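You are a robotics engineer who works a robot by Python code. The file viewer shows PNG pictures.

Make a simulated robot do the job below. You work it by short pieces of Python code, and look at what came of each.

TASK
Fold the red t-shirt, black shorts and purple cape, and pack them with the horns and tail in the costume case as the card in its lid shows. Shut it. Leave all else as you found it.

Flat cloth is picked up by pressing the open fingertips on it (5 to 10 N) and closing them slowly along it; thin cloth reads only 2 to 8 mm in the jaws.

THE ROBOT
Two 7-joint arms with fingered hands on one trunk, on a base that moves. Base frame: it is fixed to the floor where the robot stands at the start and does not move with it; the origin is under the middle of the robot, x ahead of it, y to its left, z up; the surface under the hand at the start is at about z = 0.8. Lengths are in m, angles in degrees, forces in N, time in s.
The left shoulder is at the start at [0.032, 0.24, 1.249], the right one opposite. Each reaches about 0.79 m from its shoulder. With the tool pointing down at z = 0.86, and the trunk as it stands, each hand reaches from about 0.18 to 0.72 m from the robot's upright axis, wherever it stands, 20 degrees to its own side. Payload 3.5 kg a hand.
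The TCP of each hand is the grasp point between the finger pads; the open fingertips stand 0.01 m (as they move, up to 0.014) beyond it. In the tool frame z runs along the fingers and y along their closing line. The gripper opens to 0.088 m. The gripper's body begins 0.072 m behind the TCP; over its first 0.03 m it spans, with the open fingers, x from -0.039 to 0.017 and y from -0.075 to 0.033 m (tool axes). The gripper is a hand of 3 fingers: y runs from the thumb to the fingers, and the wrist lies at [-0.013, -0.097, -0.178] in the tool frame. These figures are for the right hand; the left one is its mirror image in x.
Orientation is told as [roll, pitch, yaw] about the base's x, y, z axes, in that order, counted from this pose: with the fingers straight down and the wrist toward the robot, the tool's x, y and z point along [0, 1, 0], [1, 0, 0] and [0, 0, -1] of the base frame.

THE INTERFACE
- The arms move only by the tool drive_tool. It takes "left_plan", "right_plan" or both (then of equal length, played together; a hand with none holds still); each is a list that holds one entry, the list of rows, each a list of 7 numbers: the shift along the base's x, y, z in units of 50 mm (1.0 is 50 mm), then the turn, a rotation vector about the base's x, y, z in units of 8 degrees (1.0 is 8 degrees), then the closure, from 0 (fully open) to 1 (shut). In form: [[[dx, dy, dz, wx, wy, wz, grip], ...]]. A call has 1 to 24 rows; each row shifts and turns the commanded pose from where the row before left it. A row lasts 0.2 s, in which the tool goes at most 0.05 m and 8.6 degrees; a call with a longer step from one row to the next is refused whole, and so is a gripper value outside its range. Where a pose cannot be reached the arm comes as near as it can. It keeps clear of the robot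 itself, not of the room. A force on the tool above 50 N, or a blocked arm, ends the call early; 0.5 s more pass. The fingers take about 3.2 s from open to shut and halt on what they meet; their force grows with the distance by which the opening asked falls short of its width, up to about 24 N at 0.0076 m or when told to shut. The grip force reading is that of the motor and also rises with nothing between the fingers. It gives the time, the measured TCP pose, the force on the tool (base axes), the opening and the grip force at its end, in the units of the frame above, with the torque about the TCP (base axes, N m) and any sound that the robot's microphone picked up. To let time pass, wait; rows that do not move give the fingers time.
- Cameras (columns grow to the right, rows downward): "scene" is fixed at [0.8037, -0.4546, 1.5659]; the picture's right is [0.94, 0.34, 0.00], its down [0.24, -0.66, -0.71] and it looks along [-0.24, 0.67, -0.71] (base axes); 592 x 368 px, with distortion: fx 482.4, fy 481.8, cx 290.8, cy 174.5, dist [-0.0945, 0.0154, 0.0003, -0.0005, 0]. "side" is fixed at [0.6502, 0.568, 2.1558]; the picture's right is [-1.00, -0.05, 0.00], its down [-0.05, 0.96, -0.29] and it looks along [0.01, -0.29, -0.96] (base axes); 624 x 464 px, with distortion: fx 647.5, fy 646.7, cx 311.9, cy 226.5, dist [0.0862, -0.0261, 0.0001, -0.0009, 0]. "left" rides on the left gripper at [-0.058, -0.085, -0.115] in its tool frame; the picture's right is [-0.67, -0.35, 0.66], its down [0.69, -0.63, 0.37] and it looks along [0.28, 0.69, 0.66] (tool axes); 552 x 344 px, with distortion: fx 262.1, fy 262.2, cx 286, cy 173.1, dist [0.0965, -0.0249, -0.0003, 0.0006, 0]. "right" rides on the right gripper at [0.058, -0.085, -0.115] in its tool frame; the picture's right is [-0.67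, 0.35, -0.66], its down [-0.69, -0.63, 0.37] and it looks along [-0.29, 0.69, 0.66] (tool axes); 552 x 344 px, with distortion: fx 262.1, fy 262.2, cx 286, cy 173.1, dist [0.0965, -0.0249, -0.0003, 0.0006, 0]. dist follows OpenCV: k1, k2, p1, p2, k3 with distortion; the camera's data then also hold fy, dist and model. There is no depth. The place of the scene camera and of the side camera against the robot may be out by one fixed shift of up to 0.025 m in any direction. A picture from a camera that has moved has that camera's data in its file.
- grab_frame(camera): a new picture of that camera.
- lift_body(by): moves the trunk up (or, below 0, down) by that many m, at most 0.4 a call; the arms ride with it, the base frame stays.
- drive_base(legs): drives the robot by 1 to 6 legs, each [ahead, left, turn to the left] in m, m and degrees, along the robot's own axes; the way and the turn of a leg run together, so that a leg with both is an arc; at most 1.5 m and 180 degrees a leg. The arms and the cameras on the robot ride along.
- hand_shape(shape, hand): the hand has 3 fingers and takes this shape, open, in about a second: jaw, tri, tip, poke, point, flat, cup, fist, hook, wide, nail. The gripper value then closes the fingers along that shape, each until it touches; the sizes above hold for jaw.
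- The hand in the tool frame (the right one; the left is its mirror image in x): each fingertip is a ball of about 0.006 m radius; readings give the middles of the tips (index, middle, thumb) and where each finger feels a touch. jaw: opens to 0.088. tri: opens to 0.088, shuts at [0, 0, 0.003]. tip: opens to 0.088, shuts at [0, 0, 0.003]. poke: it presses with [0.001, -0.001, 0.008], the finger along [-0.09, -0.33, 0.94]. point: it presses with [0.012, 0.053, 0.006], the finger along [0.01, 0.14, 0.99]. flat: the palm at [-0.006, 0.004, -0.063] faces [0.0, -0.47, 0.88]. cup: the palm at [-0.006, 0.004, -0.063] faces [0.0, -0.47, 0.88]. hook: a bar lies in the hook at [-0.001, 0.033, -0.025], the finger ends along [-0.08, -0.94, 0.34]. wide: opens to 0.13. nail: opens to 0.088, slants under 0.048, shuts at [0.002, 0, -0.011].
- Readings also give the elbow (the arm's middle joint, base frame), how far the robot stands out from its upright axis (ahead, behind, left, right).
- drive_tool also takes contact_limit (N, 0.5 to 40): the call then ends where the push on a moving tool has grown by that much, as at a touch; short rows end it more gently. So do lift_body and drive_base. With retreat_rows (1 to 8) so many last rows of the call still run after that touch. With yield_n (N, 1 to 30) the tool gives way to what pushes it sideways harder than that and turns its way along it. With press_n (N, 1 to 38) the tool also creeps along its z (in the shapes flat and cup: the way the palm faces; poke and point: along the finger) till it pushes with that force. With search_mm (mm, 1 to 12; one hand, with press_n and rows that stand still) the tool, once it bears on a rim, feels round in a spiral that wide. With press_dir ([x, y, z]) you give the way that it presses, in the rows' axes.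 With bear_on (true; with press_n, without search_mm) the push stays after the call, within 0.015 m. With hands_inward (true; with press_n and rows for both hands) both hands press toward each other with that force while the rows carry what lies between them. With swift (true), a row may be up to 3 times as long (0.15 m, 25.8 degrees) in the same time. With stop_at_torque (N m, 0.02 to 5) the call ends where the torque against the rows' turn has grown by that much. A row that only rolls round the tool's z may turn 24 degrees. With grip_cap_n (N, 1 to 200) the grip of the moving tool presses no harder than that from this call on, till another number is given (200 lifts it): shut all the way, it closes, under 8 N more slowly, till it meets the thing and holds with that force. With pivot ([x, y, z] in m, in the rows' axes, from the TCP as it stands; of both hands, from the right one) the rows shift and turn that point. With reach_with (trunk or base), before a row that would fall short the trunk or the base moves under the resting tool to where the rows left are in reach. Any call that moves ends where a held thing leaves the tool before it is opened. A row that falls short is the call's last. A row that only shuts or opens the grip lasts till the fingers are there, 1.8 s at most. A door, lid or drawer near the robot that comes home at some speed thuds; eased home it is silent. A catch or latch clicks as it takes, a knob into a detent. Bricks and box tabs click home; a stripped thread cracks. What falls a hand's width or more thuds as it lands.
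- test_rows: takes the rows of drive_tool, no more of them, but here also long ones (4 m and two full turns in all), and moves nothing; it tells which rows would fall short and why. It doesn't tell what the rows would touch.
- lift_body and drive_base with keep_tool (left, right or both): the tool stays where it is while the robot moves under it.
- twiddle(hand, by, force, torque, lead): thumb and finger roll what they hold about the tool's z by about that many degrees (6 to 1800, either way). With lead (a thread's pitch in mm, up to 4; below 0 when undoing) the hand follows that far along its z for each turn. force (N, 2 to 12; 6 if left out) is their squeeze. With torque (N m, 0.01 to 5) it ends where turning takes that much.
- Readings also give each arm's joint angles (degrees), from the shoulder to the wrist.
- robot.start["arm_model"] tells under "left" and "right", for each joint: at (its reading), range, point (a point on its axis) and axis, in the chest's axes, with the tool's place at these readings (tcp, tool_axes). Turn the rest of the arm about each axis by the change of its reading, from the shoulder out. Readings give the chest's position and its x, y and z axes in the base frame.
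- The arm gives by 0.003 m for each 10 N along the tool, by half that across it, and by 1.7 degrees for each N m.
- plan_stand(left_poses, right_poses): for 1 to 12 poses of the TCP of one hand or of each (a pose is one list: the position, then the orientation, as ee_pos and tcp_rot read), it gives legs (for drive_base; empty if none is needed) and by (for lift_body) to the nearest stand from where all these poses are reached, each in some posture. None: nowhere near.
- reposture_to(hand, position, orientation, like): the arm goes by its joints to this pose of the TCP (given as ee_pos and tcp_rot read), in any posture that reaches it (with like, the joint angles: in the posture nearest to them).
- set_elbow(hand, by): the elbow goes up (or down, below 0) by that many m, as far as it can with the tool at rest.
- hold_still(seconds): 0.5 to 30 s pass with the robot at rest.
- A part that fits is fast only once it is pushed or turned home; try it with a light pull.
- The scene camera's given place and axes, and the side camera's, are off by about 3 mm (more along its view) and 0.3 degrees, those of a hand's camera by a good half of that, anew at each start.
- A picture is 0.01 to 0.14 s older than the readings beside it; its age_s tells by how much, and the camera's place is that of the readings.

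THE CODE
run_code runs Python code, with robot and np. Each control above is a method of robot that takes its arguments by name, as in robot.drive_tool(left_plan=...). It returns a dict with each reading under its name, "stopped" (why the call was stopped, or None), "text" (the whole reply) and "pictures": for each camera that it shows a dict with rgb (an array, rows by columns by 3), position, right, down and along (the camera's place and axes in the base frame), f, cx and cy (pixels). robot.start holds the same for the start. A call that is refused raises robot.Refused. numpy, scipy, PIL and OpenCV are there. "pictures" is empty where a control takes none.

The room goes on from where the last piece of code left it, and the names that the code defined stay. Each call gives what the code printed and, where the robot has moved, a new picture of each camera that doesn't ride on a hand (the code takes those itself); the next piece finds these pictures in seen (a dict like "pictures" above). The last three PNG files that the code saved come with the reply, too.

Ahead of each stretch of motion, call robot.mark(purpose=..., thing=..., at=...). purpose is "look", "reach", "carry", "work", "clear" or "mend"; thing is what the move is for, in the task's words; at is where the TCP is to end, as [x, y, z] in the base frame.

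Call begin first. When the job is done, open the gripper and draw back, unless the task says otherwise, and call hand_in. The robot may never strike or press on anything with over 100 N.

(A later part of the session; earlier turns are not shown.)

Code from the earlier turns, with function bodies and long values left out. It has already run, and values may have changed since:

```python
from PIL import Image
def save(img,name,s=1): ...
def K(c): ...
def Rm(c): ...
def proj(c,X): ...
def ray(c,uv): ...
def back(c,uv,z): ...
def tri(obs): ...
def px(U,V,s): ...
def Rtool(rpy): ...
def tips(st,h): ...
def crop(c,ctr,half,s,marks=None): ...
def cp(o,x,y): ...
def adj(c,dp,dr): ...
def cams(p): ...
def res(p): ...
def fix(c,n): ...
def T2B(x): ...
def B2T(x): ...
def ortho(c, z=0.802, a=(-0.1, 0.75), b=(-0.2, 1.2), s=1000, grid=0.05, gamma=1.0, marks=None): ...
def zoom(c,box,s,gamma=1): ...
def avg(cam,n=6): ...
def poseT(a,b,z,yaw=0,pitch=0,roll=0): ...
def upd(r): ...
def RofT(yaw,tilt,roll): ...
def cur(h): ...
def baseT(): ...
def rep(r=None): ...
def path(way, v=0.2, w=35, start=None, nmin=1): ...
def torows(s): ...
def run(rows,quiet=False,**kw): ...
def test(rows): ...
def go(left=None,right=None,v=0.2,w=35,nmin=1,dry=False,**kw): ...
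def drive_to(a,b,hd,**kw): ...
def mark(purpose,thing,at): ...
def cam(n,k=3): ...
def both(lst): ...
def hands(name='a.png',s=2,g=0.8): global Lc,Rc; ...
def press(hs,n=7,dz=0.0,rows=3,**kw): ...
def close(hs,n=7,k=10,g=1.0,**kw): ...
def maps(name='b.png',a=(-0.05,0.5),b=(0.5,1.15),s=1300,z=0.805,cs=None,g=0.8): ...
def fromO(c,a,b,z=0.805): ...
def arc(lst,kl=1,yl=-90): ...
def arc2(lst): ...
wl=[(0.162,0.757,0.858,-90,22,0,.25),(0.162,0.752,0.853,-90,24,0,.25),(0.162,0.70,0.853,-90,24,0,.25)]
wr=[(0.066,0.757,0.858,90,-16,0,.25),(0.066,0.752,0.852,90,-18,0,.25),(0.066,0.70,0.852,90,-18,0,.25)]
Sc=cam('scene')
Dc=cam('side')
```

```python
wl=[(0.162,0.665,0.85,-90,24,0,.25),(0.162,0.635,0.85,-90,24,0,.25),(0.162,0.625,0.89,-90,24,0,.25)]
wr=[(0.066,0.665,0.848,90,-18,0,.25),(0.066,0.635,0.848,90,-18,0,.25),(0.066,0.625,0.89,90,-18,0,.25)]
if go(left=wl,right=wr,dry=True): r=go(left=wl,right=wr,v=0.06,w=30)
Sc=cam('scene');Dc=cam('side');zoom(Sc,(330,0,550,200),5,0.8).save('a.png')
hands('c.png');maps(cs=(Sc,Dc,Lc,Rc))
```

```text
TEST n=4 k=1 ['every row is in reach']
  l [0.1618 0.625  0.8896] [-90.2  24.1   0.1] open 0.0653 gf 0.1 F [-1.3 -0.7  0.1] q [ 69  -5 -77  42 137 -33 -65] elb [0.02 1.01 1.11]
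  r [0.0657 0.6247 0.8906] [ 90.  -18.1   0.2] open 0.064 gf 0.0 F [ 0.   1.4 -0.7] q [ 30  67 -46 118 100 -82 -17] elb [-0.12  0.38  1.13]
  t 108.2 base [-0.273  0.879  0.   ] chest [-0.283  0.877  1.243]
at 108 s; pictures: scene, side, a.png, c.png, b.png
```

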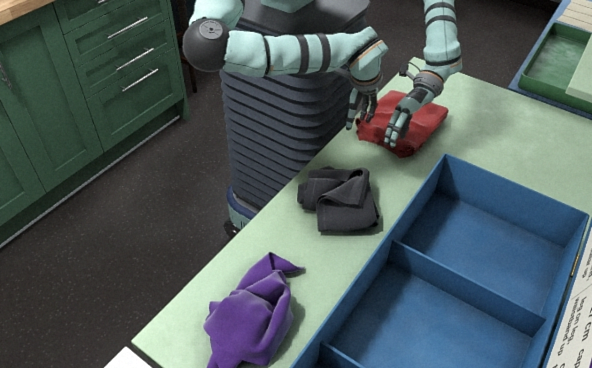

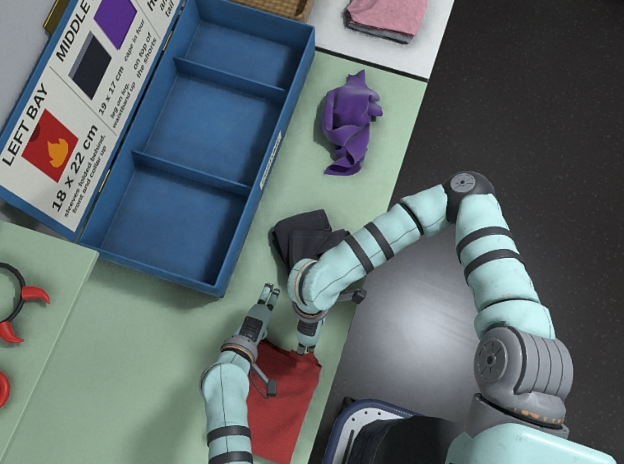

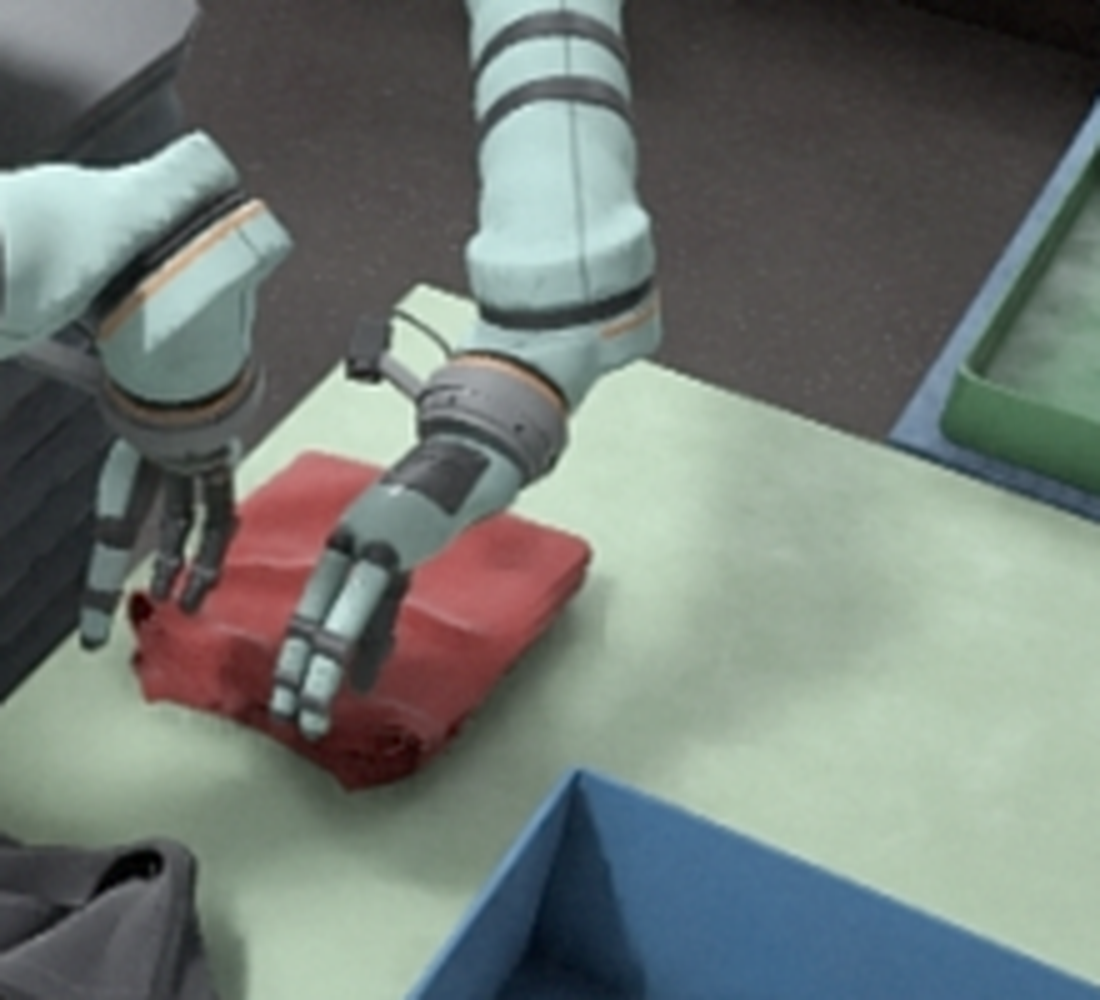

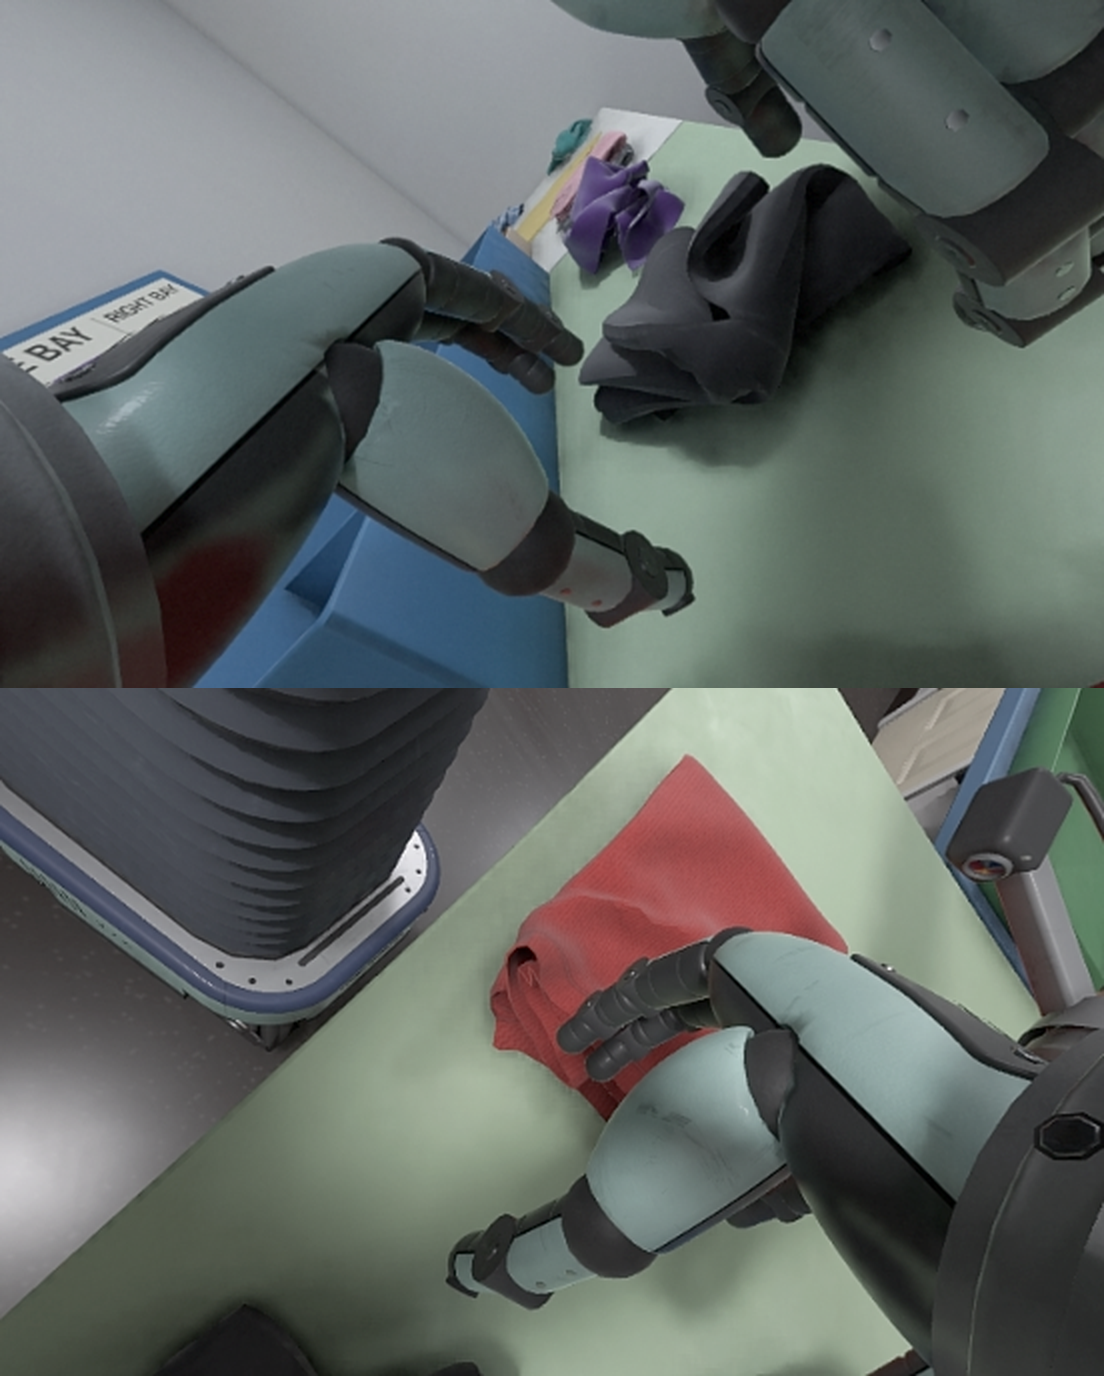

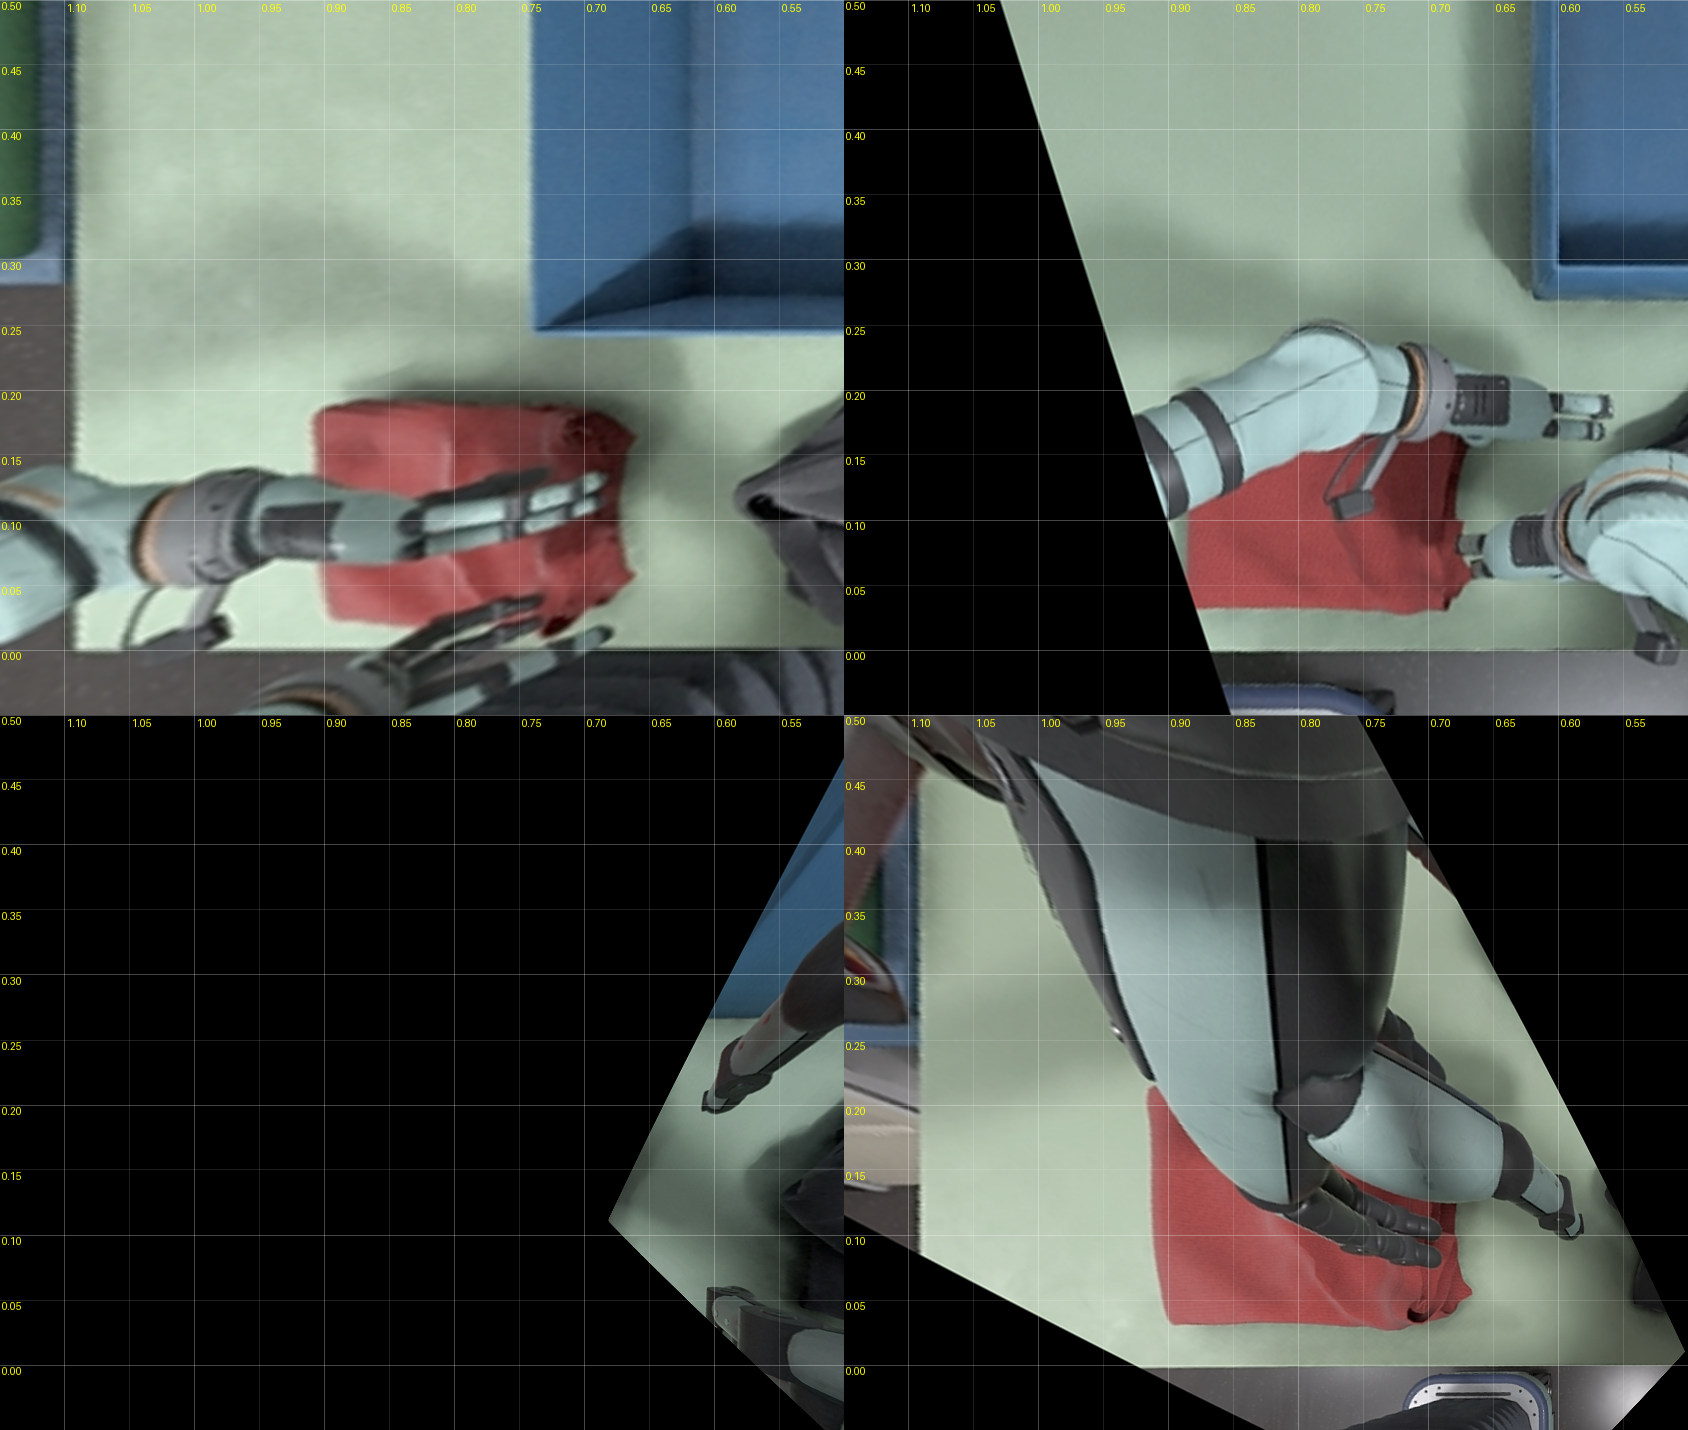

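```python
mark('reach','red t-shirt',[0.114,0.866,0.815])
wl=[(0.17,0.80,0.96,-70,20,0,.3),(0.16,0.98,1.0,-40,10,0,.4),(0.15,1.1,1.02,-15,0,0,.5)]
wr=[(0.08,0.70,0.9,90,-16,0,.35),(0.108,0.83,0.885,90,-12,0,.5),(0.114,0.866,0.85,90,-10,0,.5)]
if go(left=wl,right=wr,dry=True): r=go(left=wl,right=wr,v=0.2,w=38)
Sc=cam('scene');Dc=cam('side');zoom(Sc,(330,0,550,200),5,0.8).save('a.png')
hands('c.png');maps(cs=(Sc,Dc,Lc,Rc),z=0.812)
```

```text
TEST n=15 k=1 ['left hand would fall short: row 12, 13, 14, 15 (row 12: joint 3, 5 at its end (1 is at the shoulder); short by 0.011 m and 3.0 degrees; another posture of the arm reaches the last pose; with reach_with the robot looks for a place from which the rows are in reach)']
at 108 s; pictures: scene, side, a.png, c.png, b.png
```

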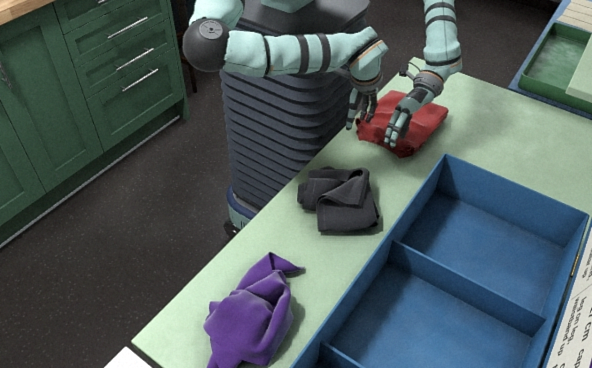

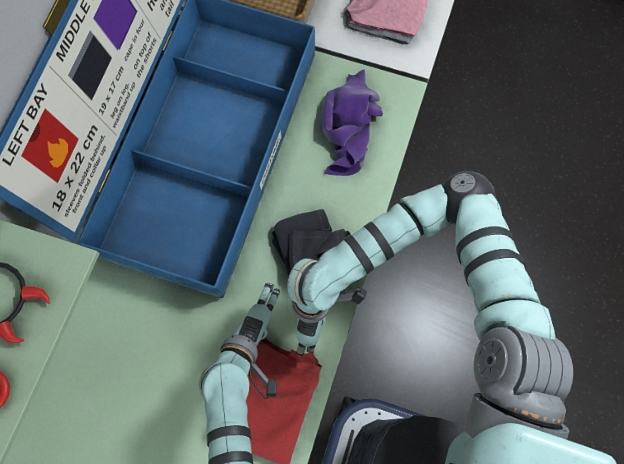

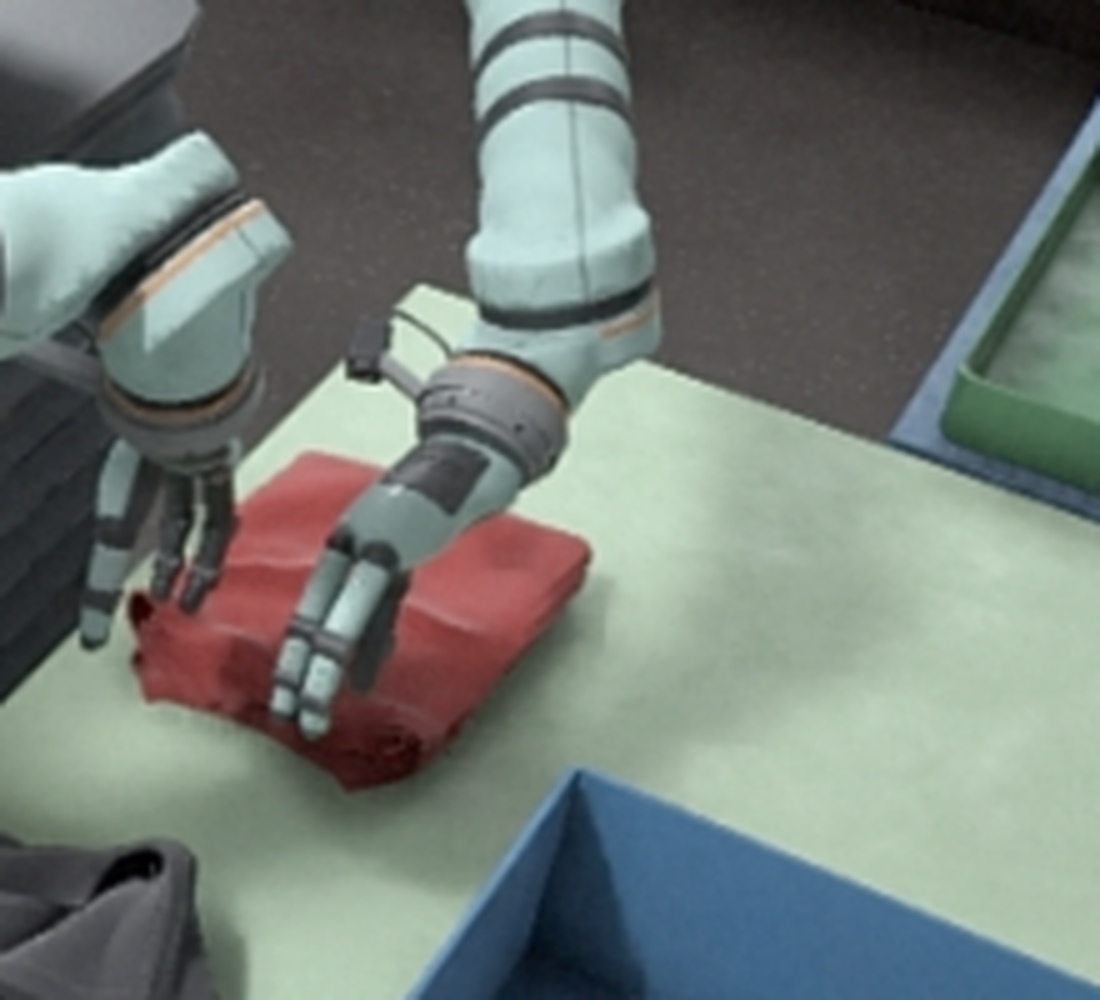

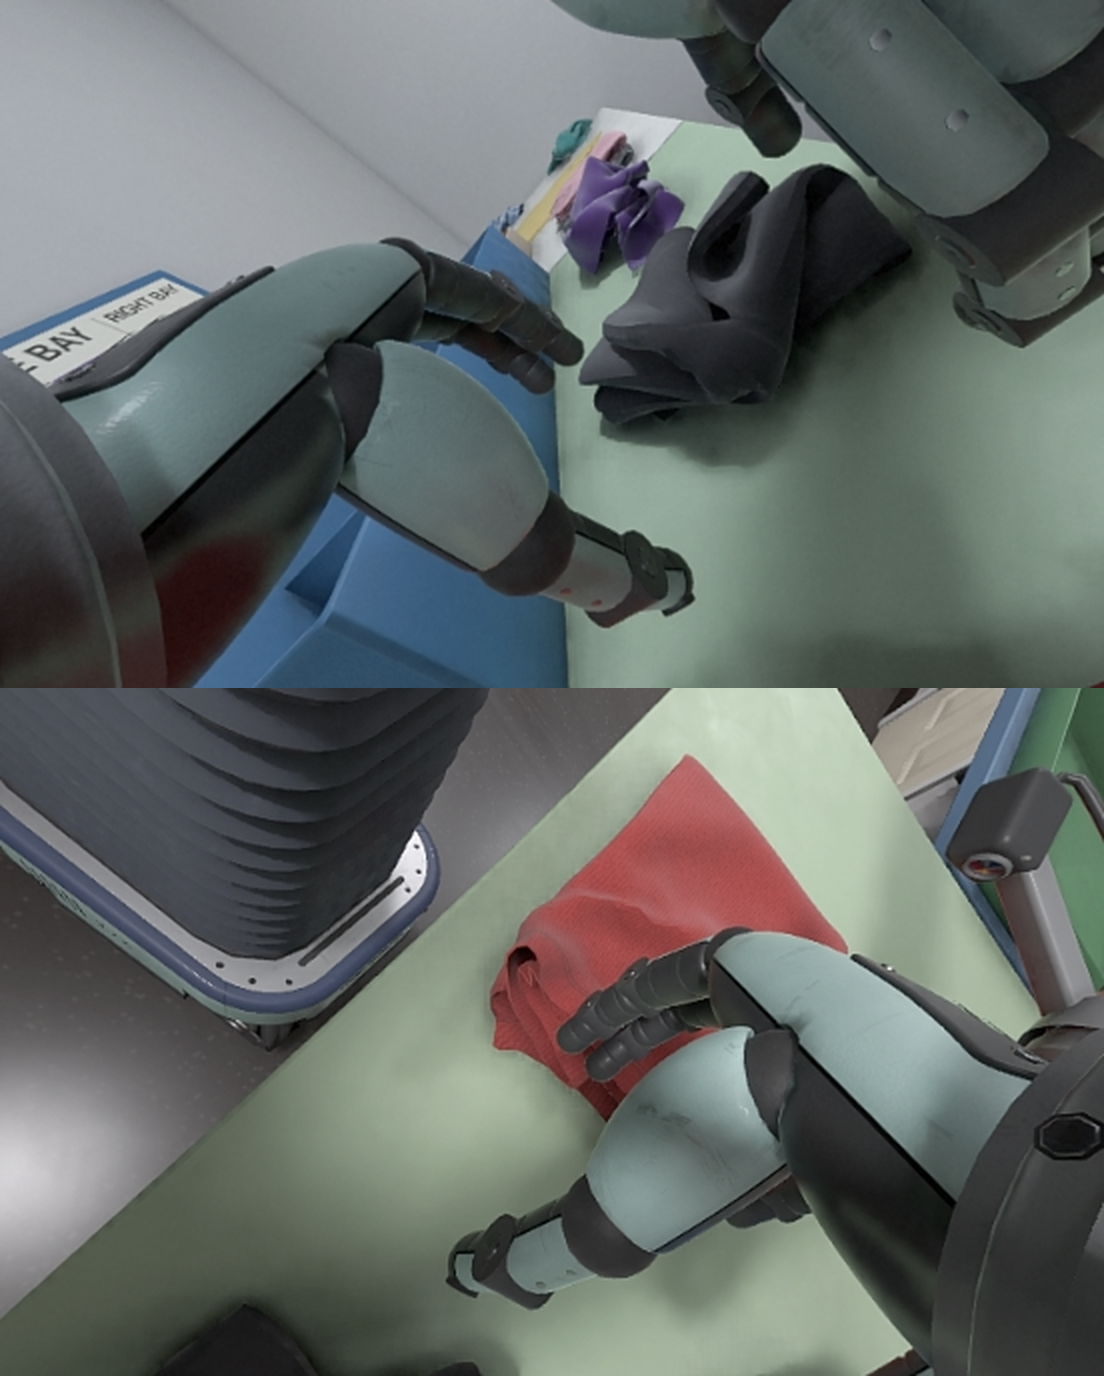

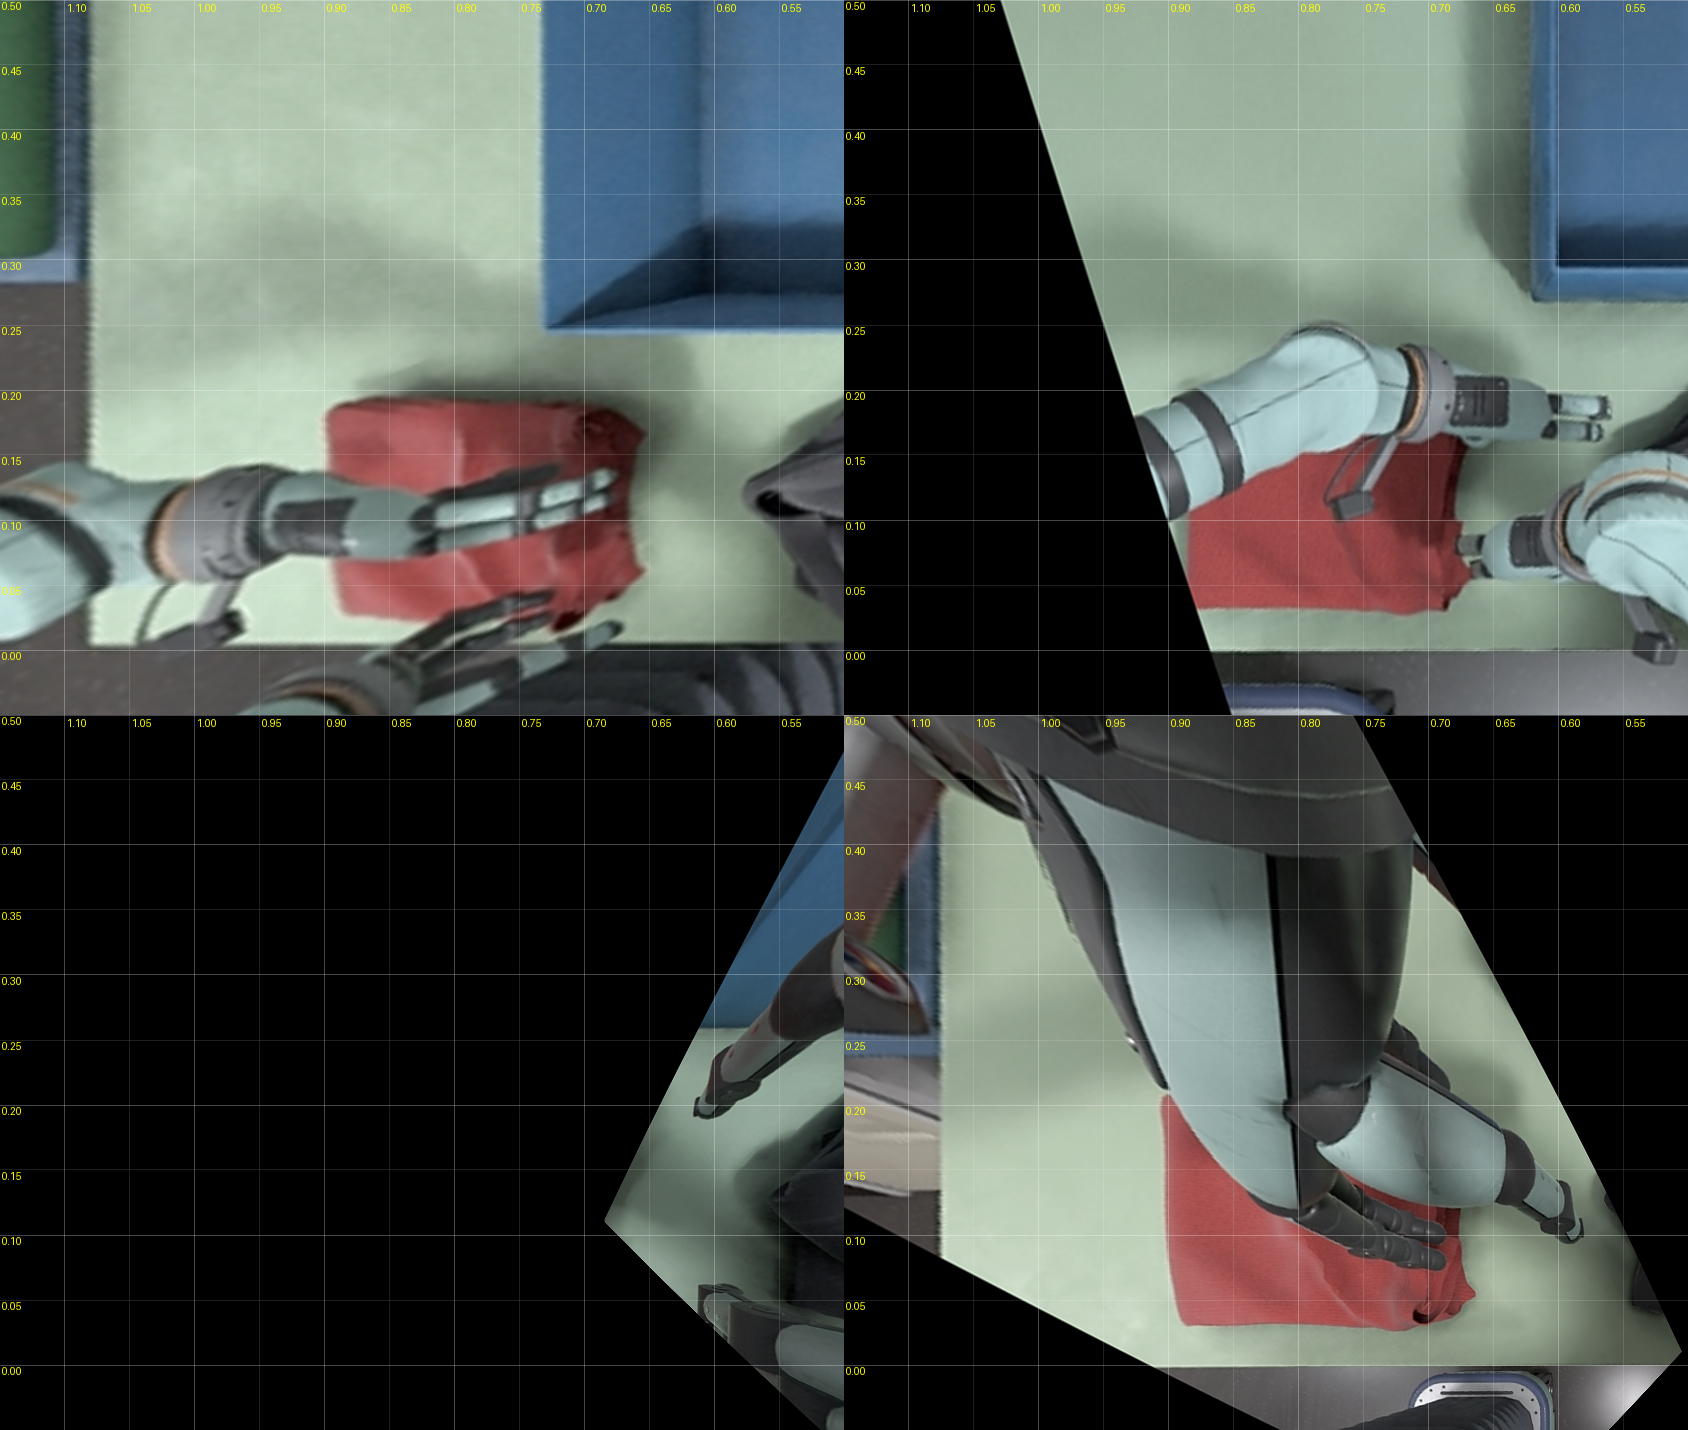

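```python
LSH=(Lc,)
wl=[(0.17,0.80,0.95,-85,3,0,.3),(0.17,0.98,0.99,-60,0,0,.4),(0.16,1.1,1.01,-30,0,0,.5)]
if go(left=wl,right=wr,dry=True): r=go(left=wl,right=wr,v=0.2,w=38)
Sc=cam('scene');Dc=cam('side');zoom(Sc,(330,0,550,200),5,0.8).save('a.png')
hands('c.png');maps(cs=(Sc,Dc,Lc,Rc),z=0.812)
```

```text
TEST n=15 k=1 ['left hand would fall short: row 13, 14, 15 (row 13: joint 3, 5 at its end (1 is at the shoulder); short by 0.019 m and 5.0 degrees; another posture of the arm reaches the last pose; with reach_with the robot looks for a place from which the rows are in reach)']
at 108 s; pictures: scene, side, a.png, c.png, b.png
```

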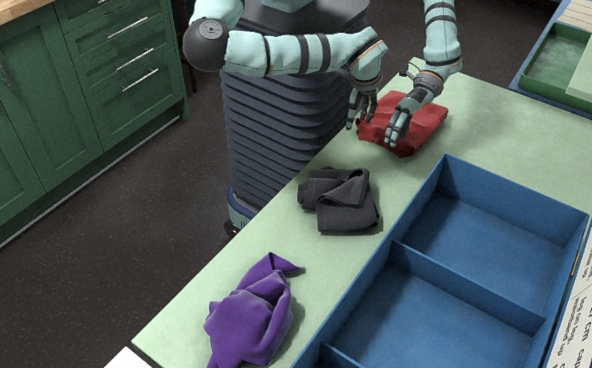

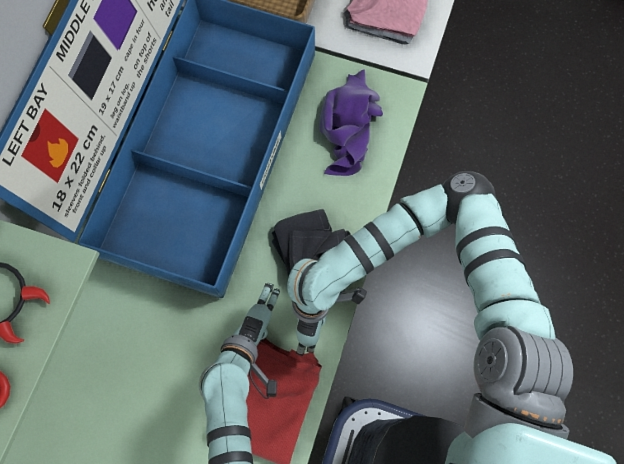

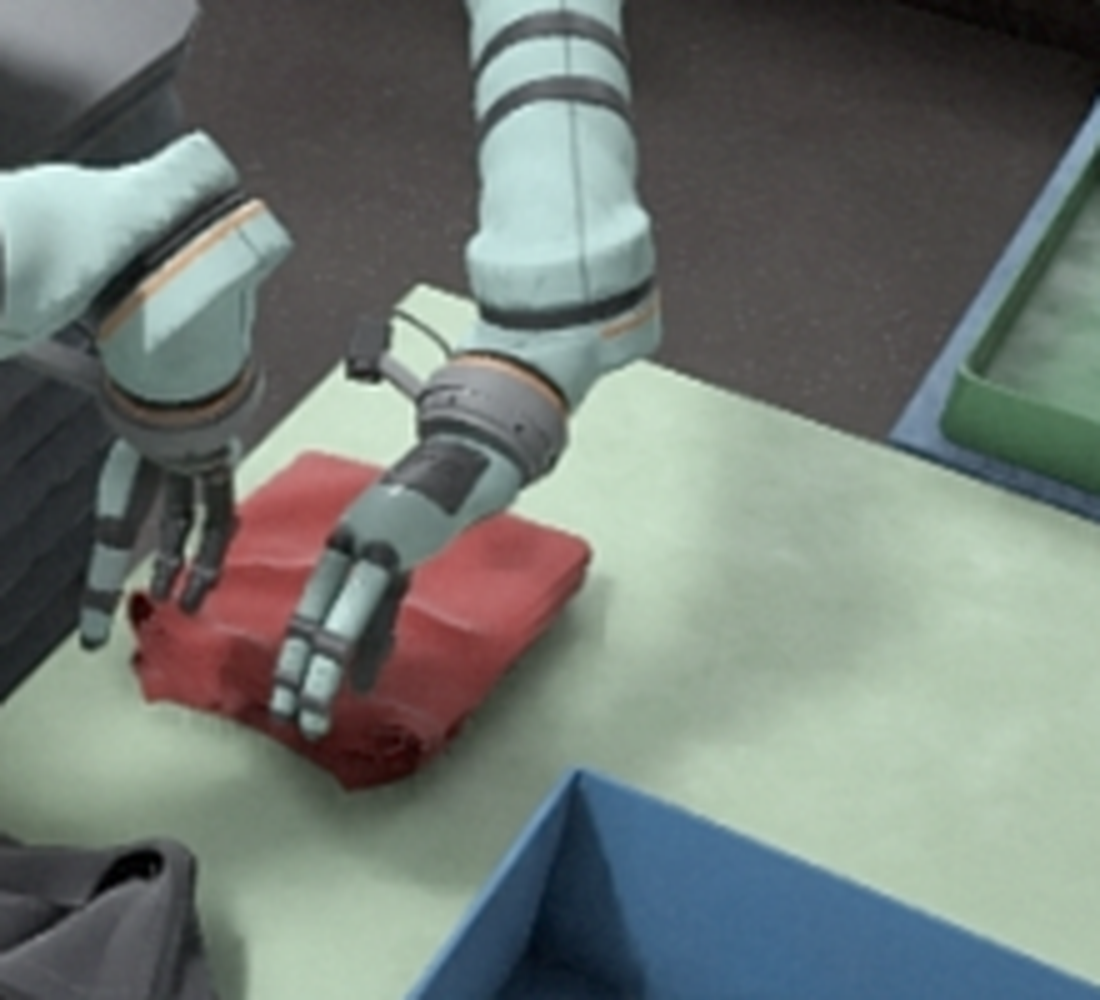

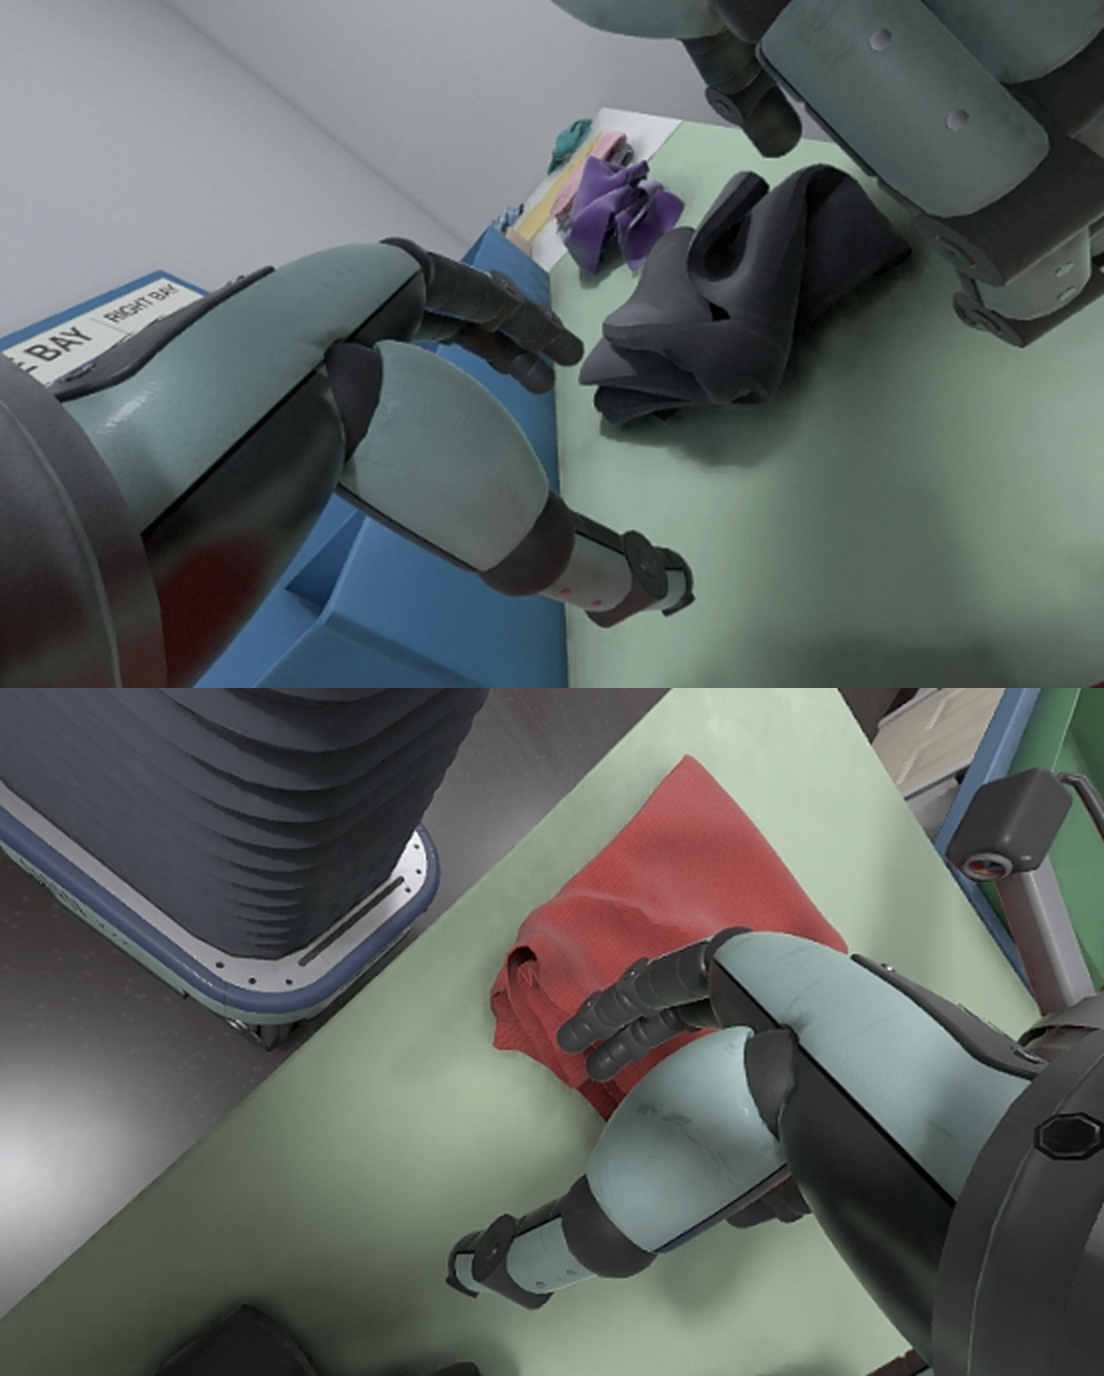

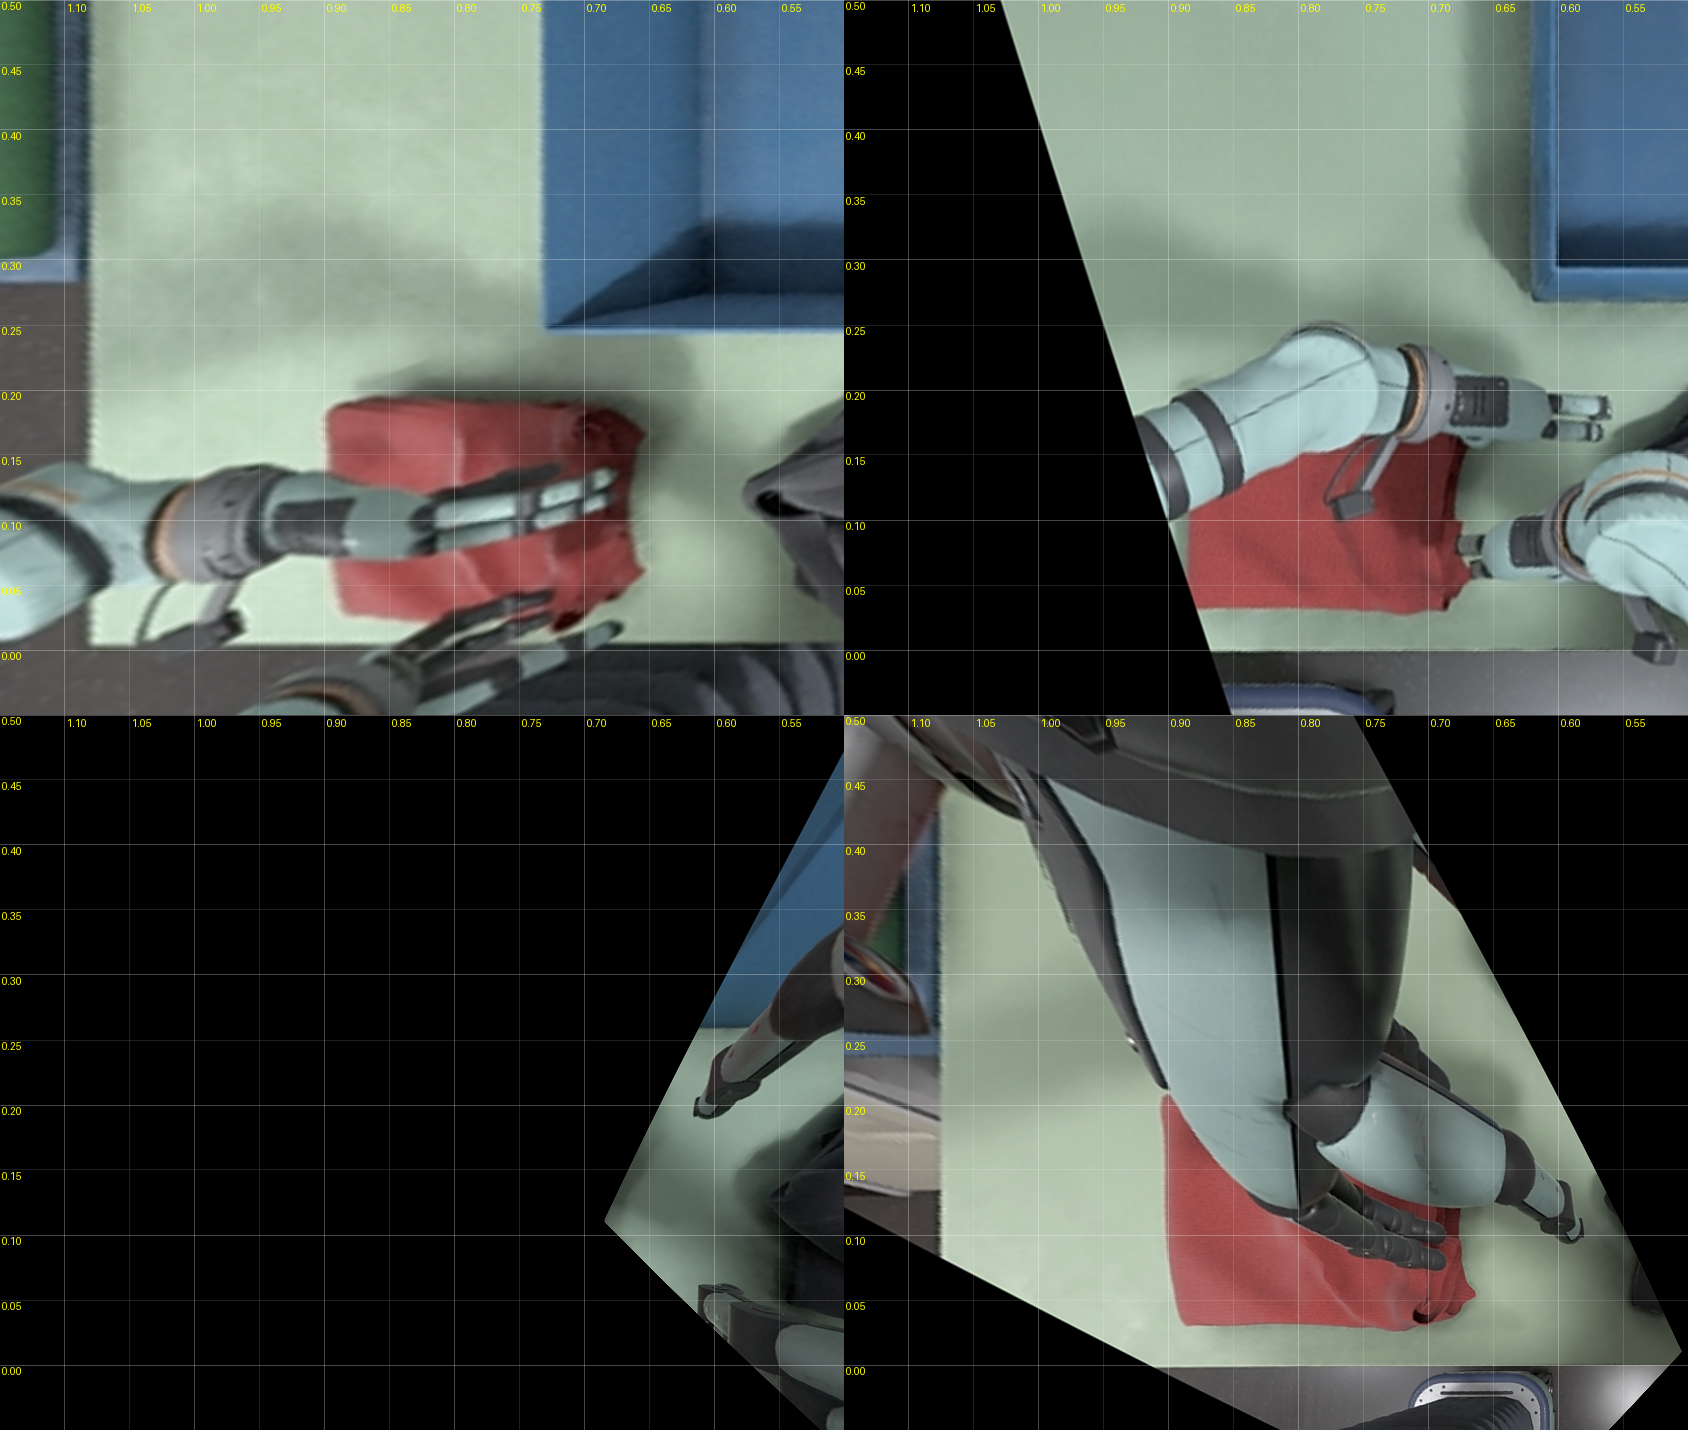

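```python
for wl in ([(0.17,0.80,0.93,-85,10,0,.3),(0.2,0.98,0.93,-70,10,0,.4),(0.22,1.08,0.95,-50,10,0,.5)],
           [(0.17,0.80,0.93,-85,10,0,.3),(0.2,0.98,0.92,-60,10,0,.4),(0.2,1.1,0.92,-10,20,0,.5)],
           [(0.17,0.80,0.93,-60,20,0,.3),(0.2,0.98,0.95,-20,25,0,.4),(0.2,1.1,1.0,0,30,0,.5)],
           [(0.17,0.80,0.93,-85,10,0,.3),(0.17,0.98,0.93,-85,10,0,.4),(0.17,1.06,0.95,-85,10,0,.5)]):
    go(left=wl,right=wr,dry=True)
```

```text
TEST n=13 k=1 ['every row is in reach']
TEST n=18 k=1 ['every row is in reach']
TEST n=15 k=1 ['every row is in reach']
TEST n=13 k=1 ['every row is in reach']
at 108 s; pictures: scene, side
```

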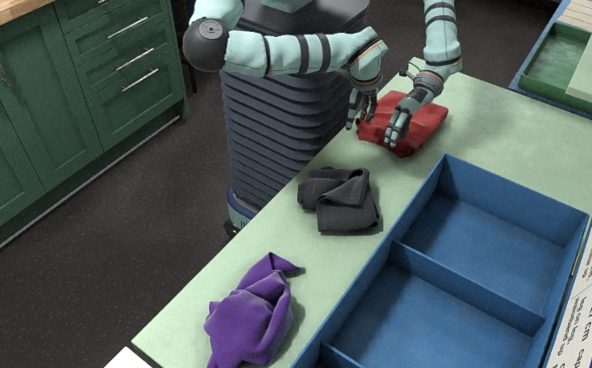

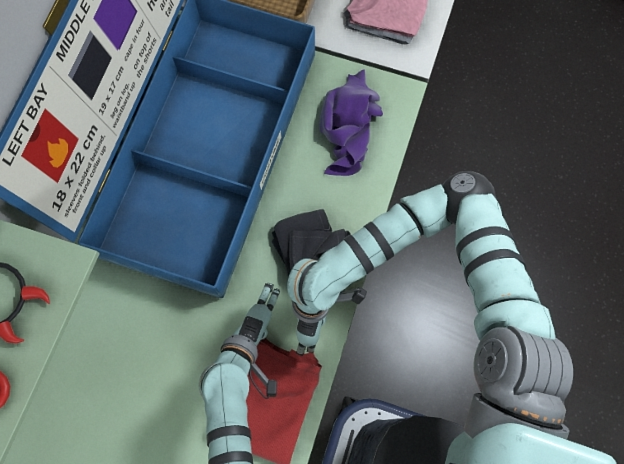

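```python
wl=[(0.17,0.80,0.93,-60,20,0,.3),(0.2,0.98,0.95,-20,25,0,.4),(0.2,1.1,1.0,0,30,0,.5)]
r=go(left=wl,right=wr,v=0.2,w=38)
Sc=cam('scene');Dc=cam('side');Rc=cam('right');Lc=cam('left')
W=Image.new('RGB',(1104,1376));W.paste(zoom(Rc,(0,0,552,344),2,.8),(0,0));W.paste(zoom(Sc,(330,40,514,155),6,.8),(0,688));W.save('a.png')
maps(cs=(Sc,Dc,Lc,Rc),z=0.812,a=(-0.05,0.3),b=(0.6,1.0),s=2000)
```

```text
l [0.1999 1.1004 1.    ] [ 0.2 30.2  0. ] open 0.0435 gf 0.1 F [0.4 2.2 2. ] q [  94   65 -126  132  147   89  -75] elb [-0.    1.31  1.31]
  r [0.114  0.8658 0.8502] [ 89.8 -10.3  -0.2] open 0.0437 gf 0.1 F [ 0.3  1.3 -0.5] q [ 44  27 -56  95  84 -82  -4] elb [-0.02  0.55  1.05]
  t 112.3 base [-0.273  0.879  0.   ] chest [-0.283  0.88   1.242]
at 112 s; pictures: scene, side, a.png, b.png
```

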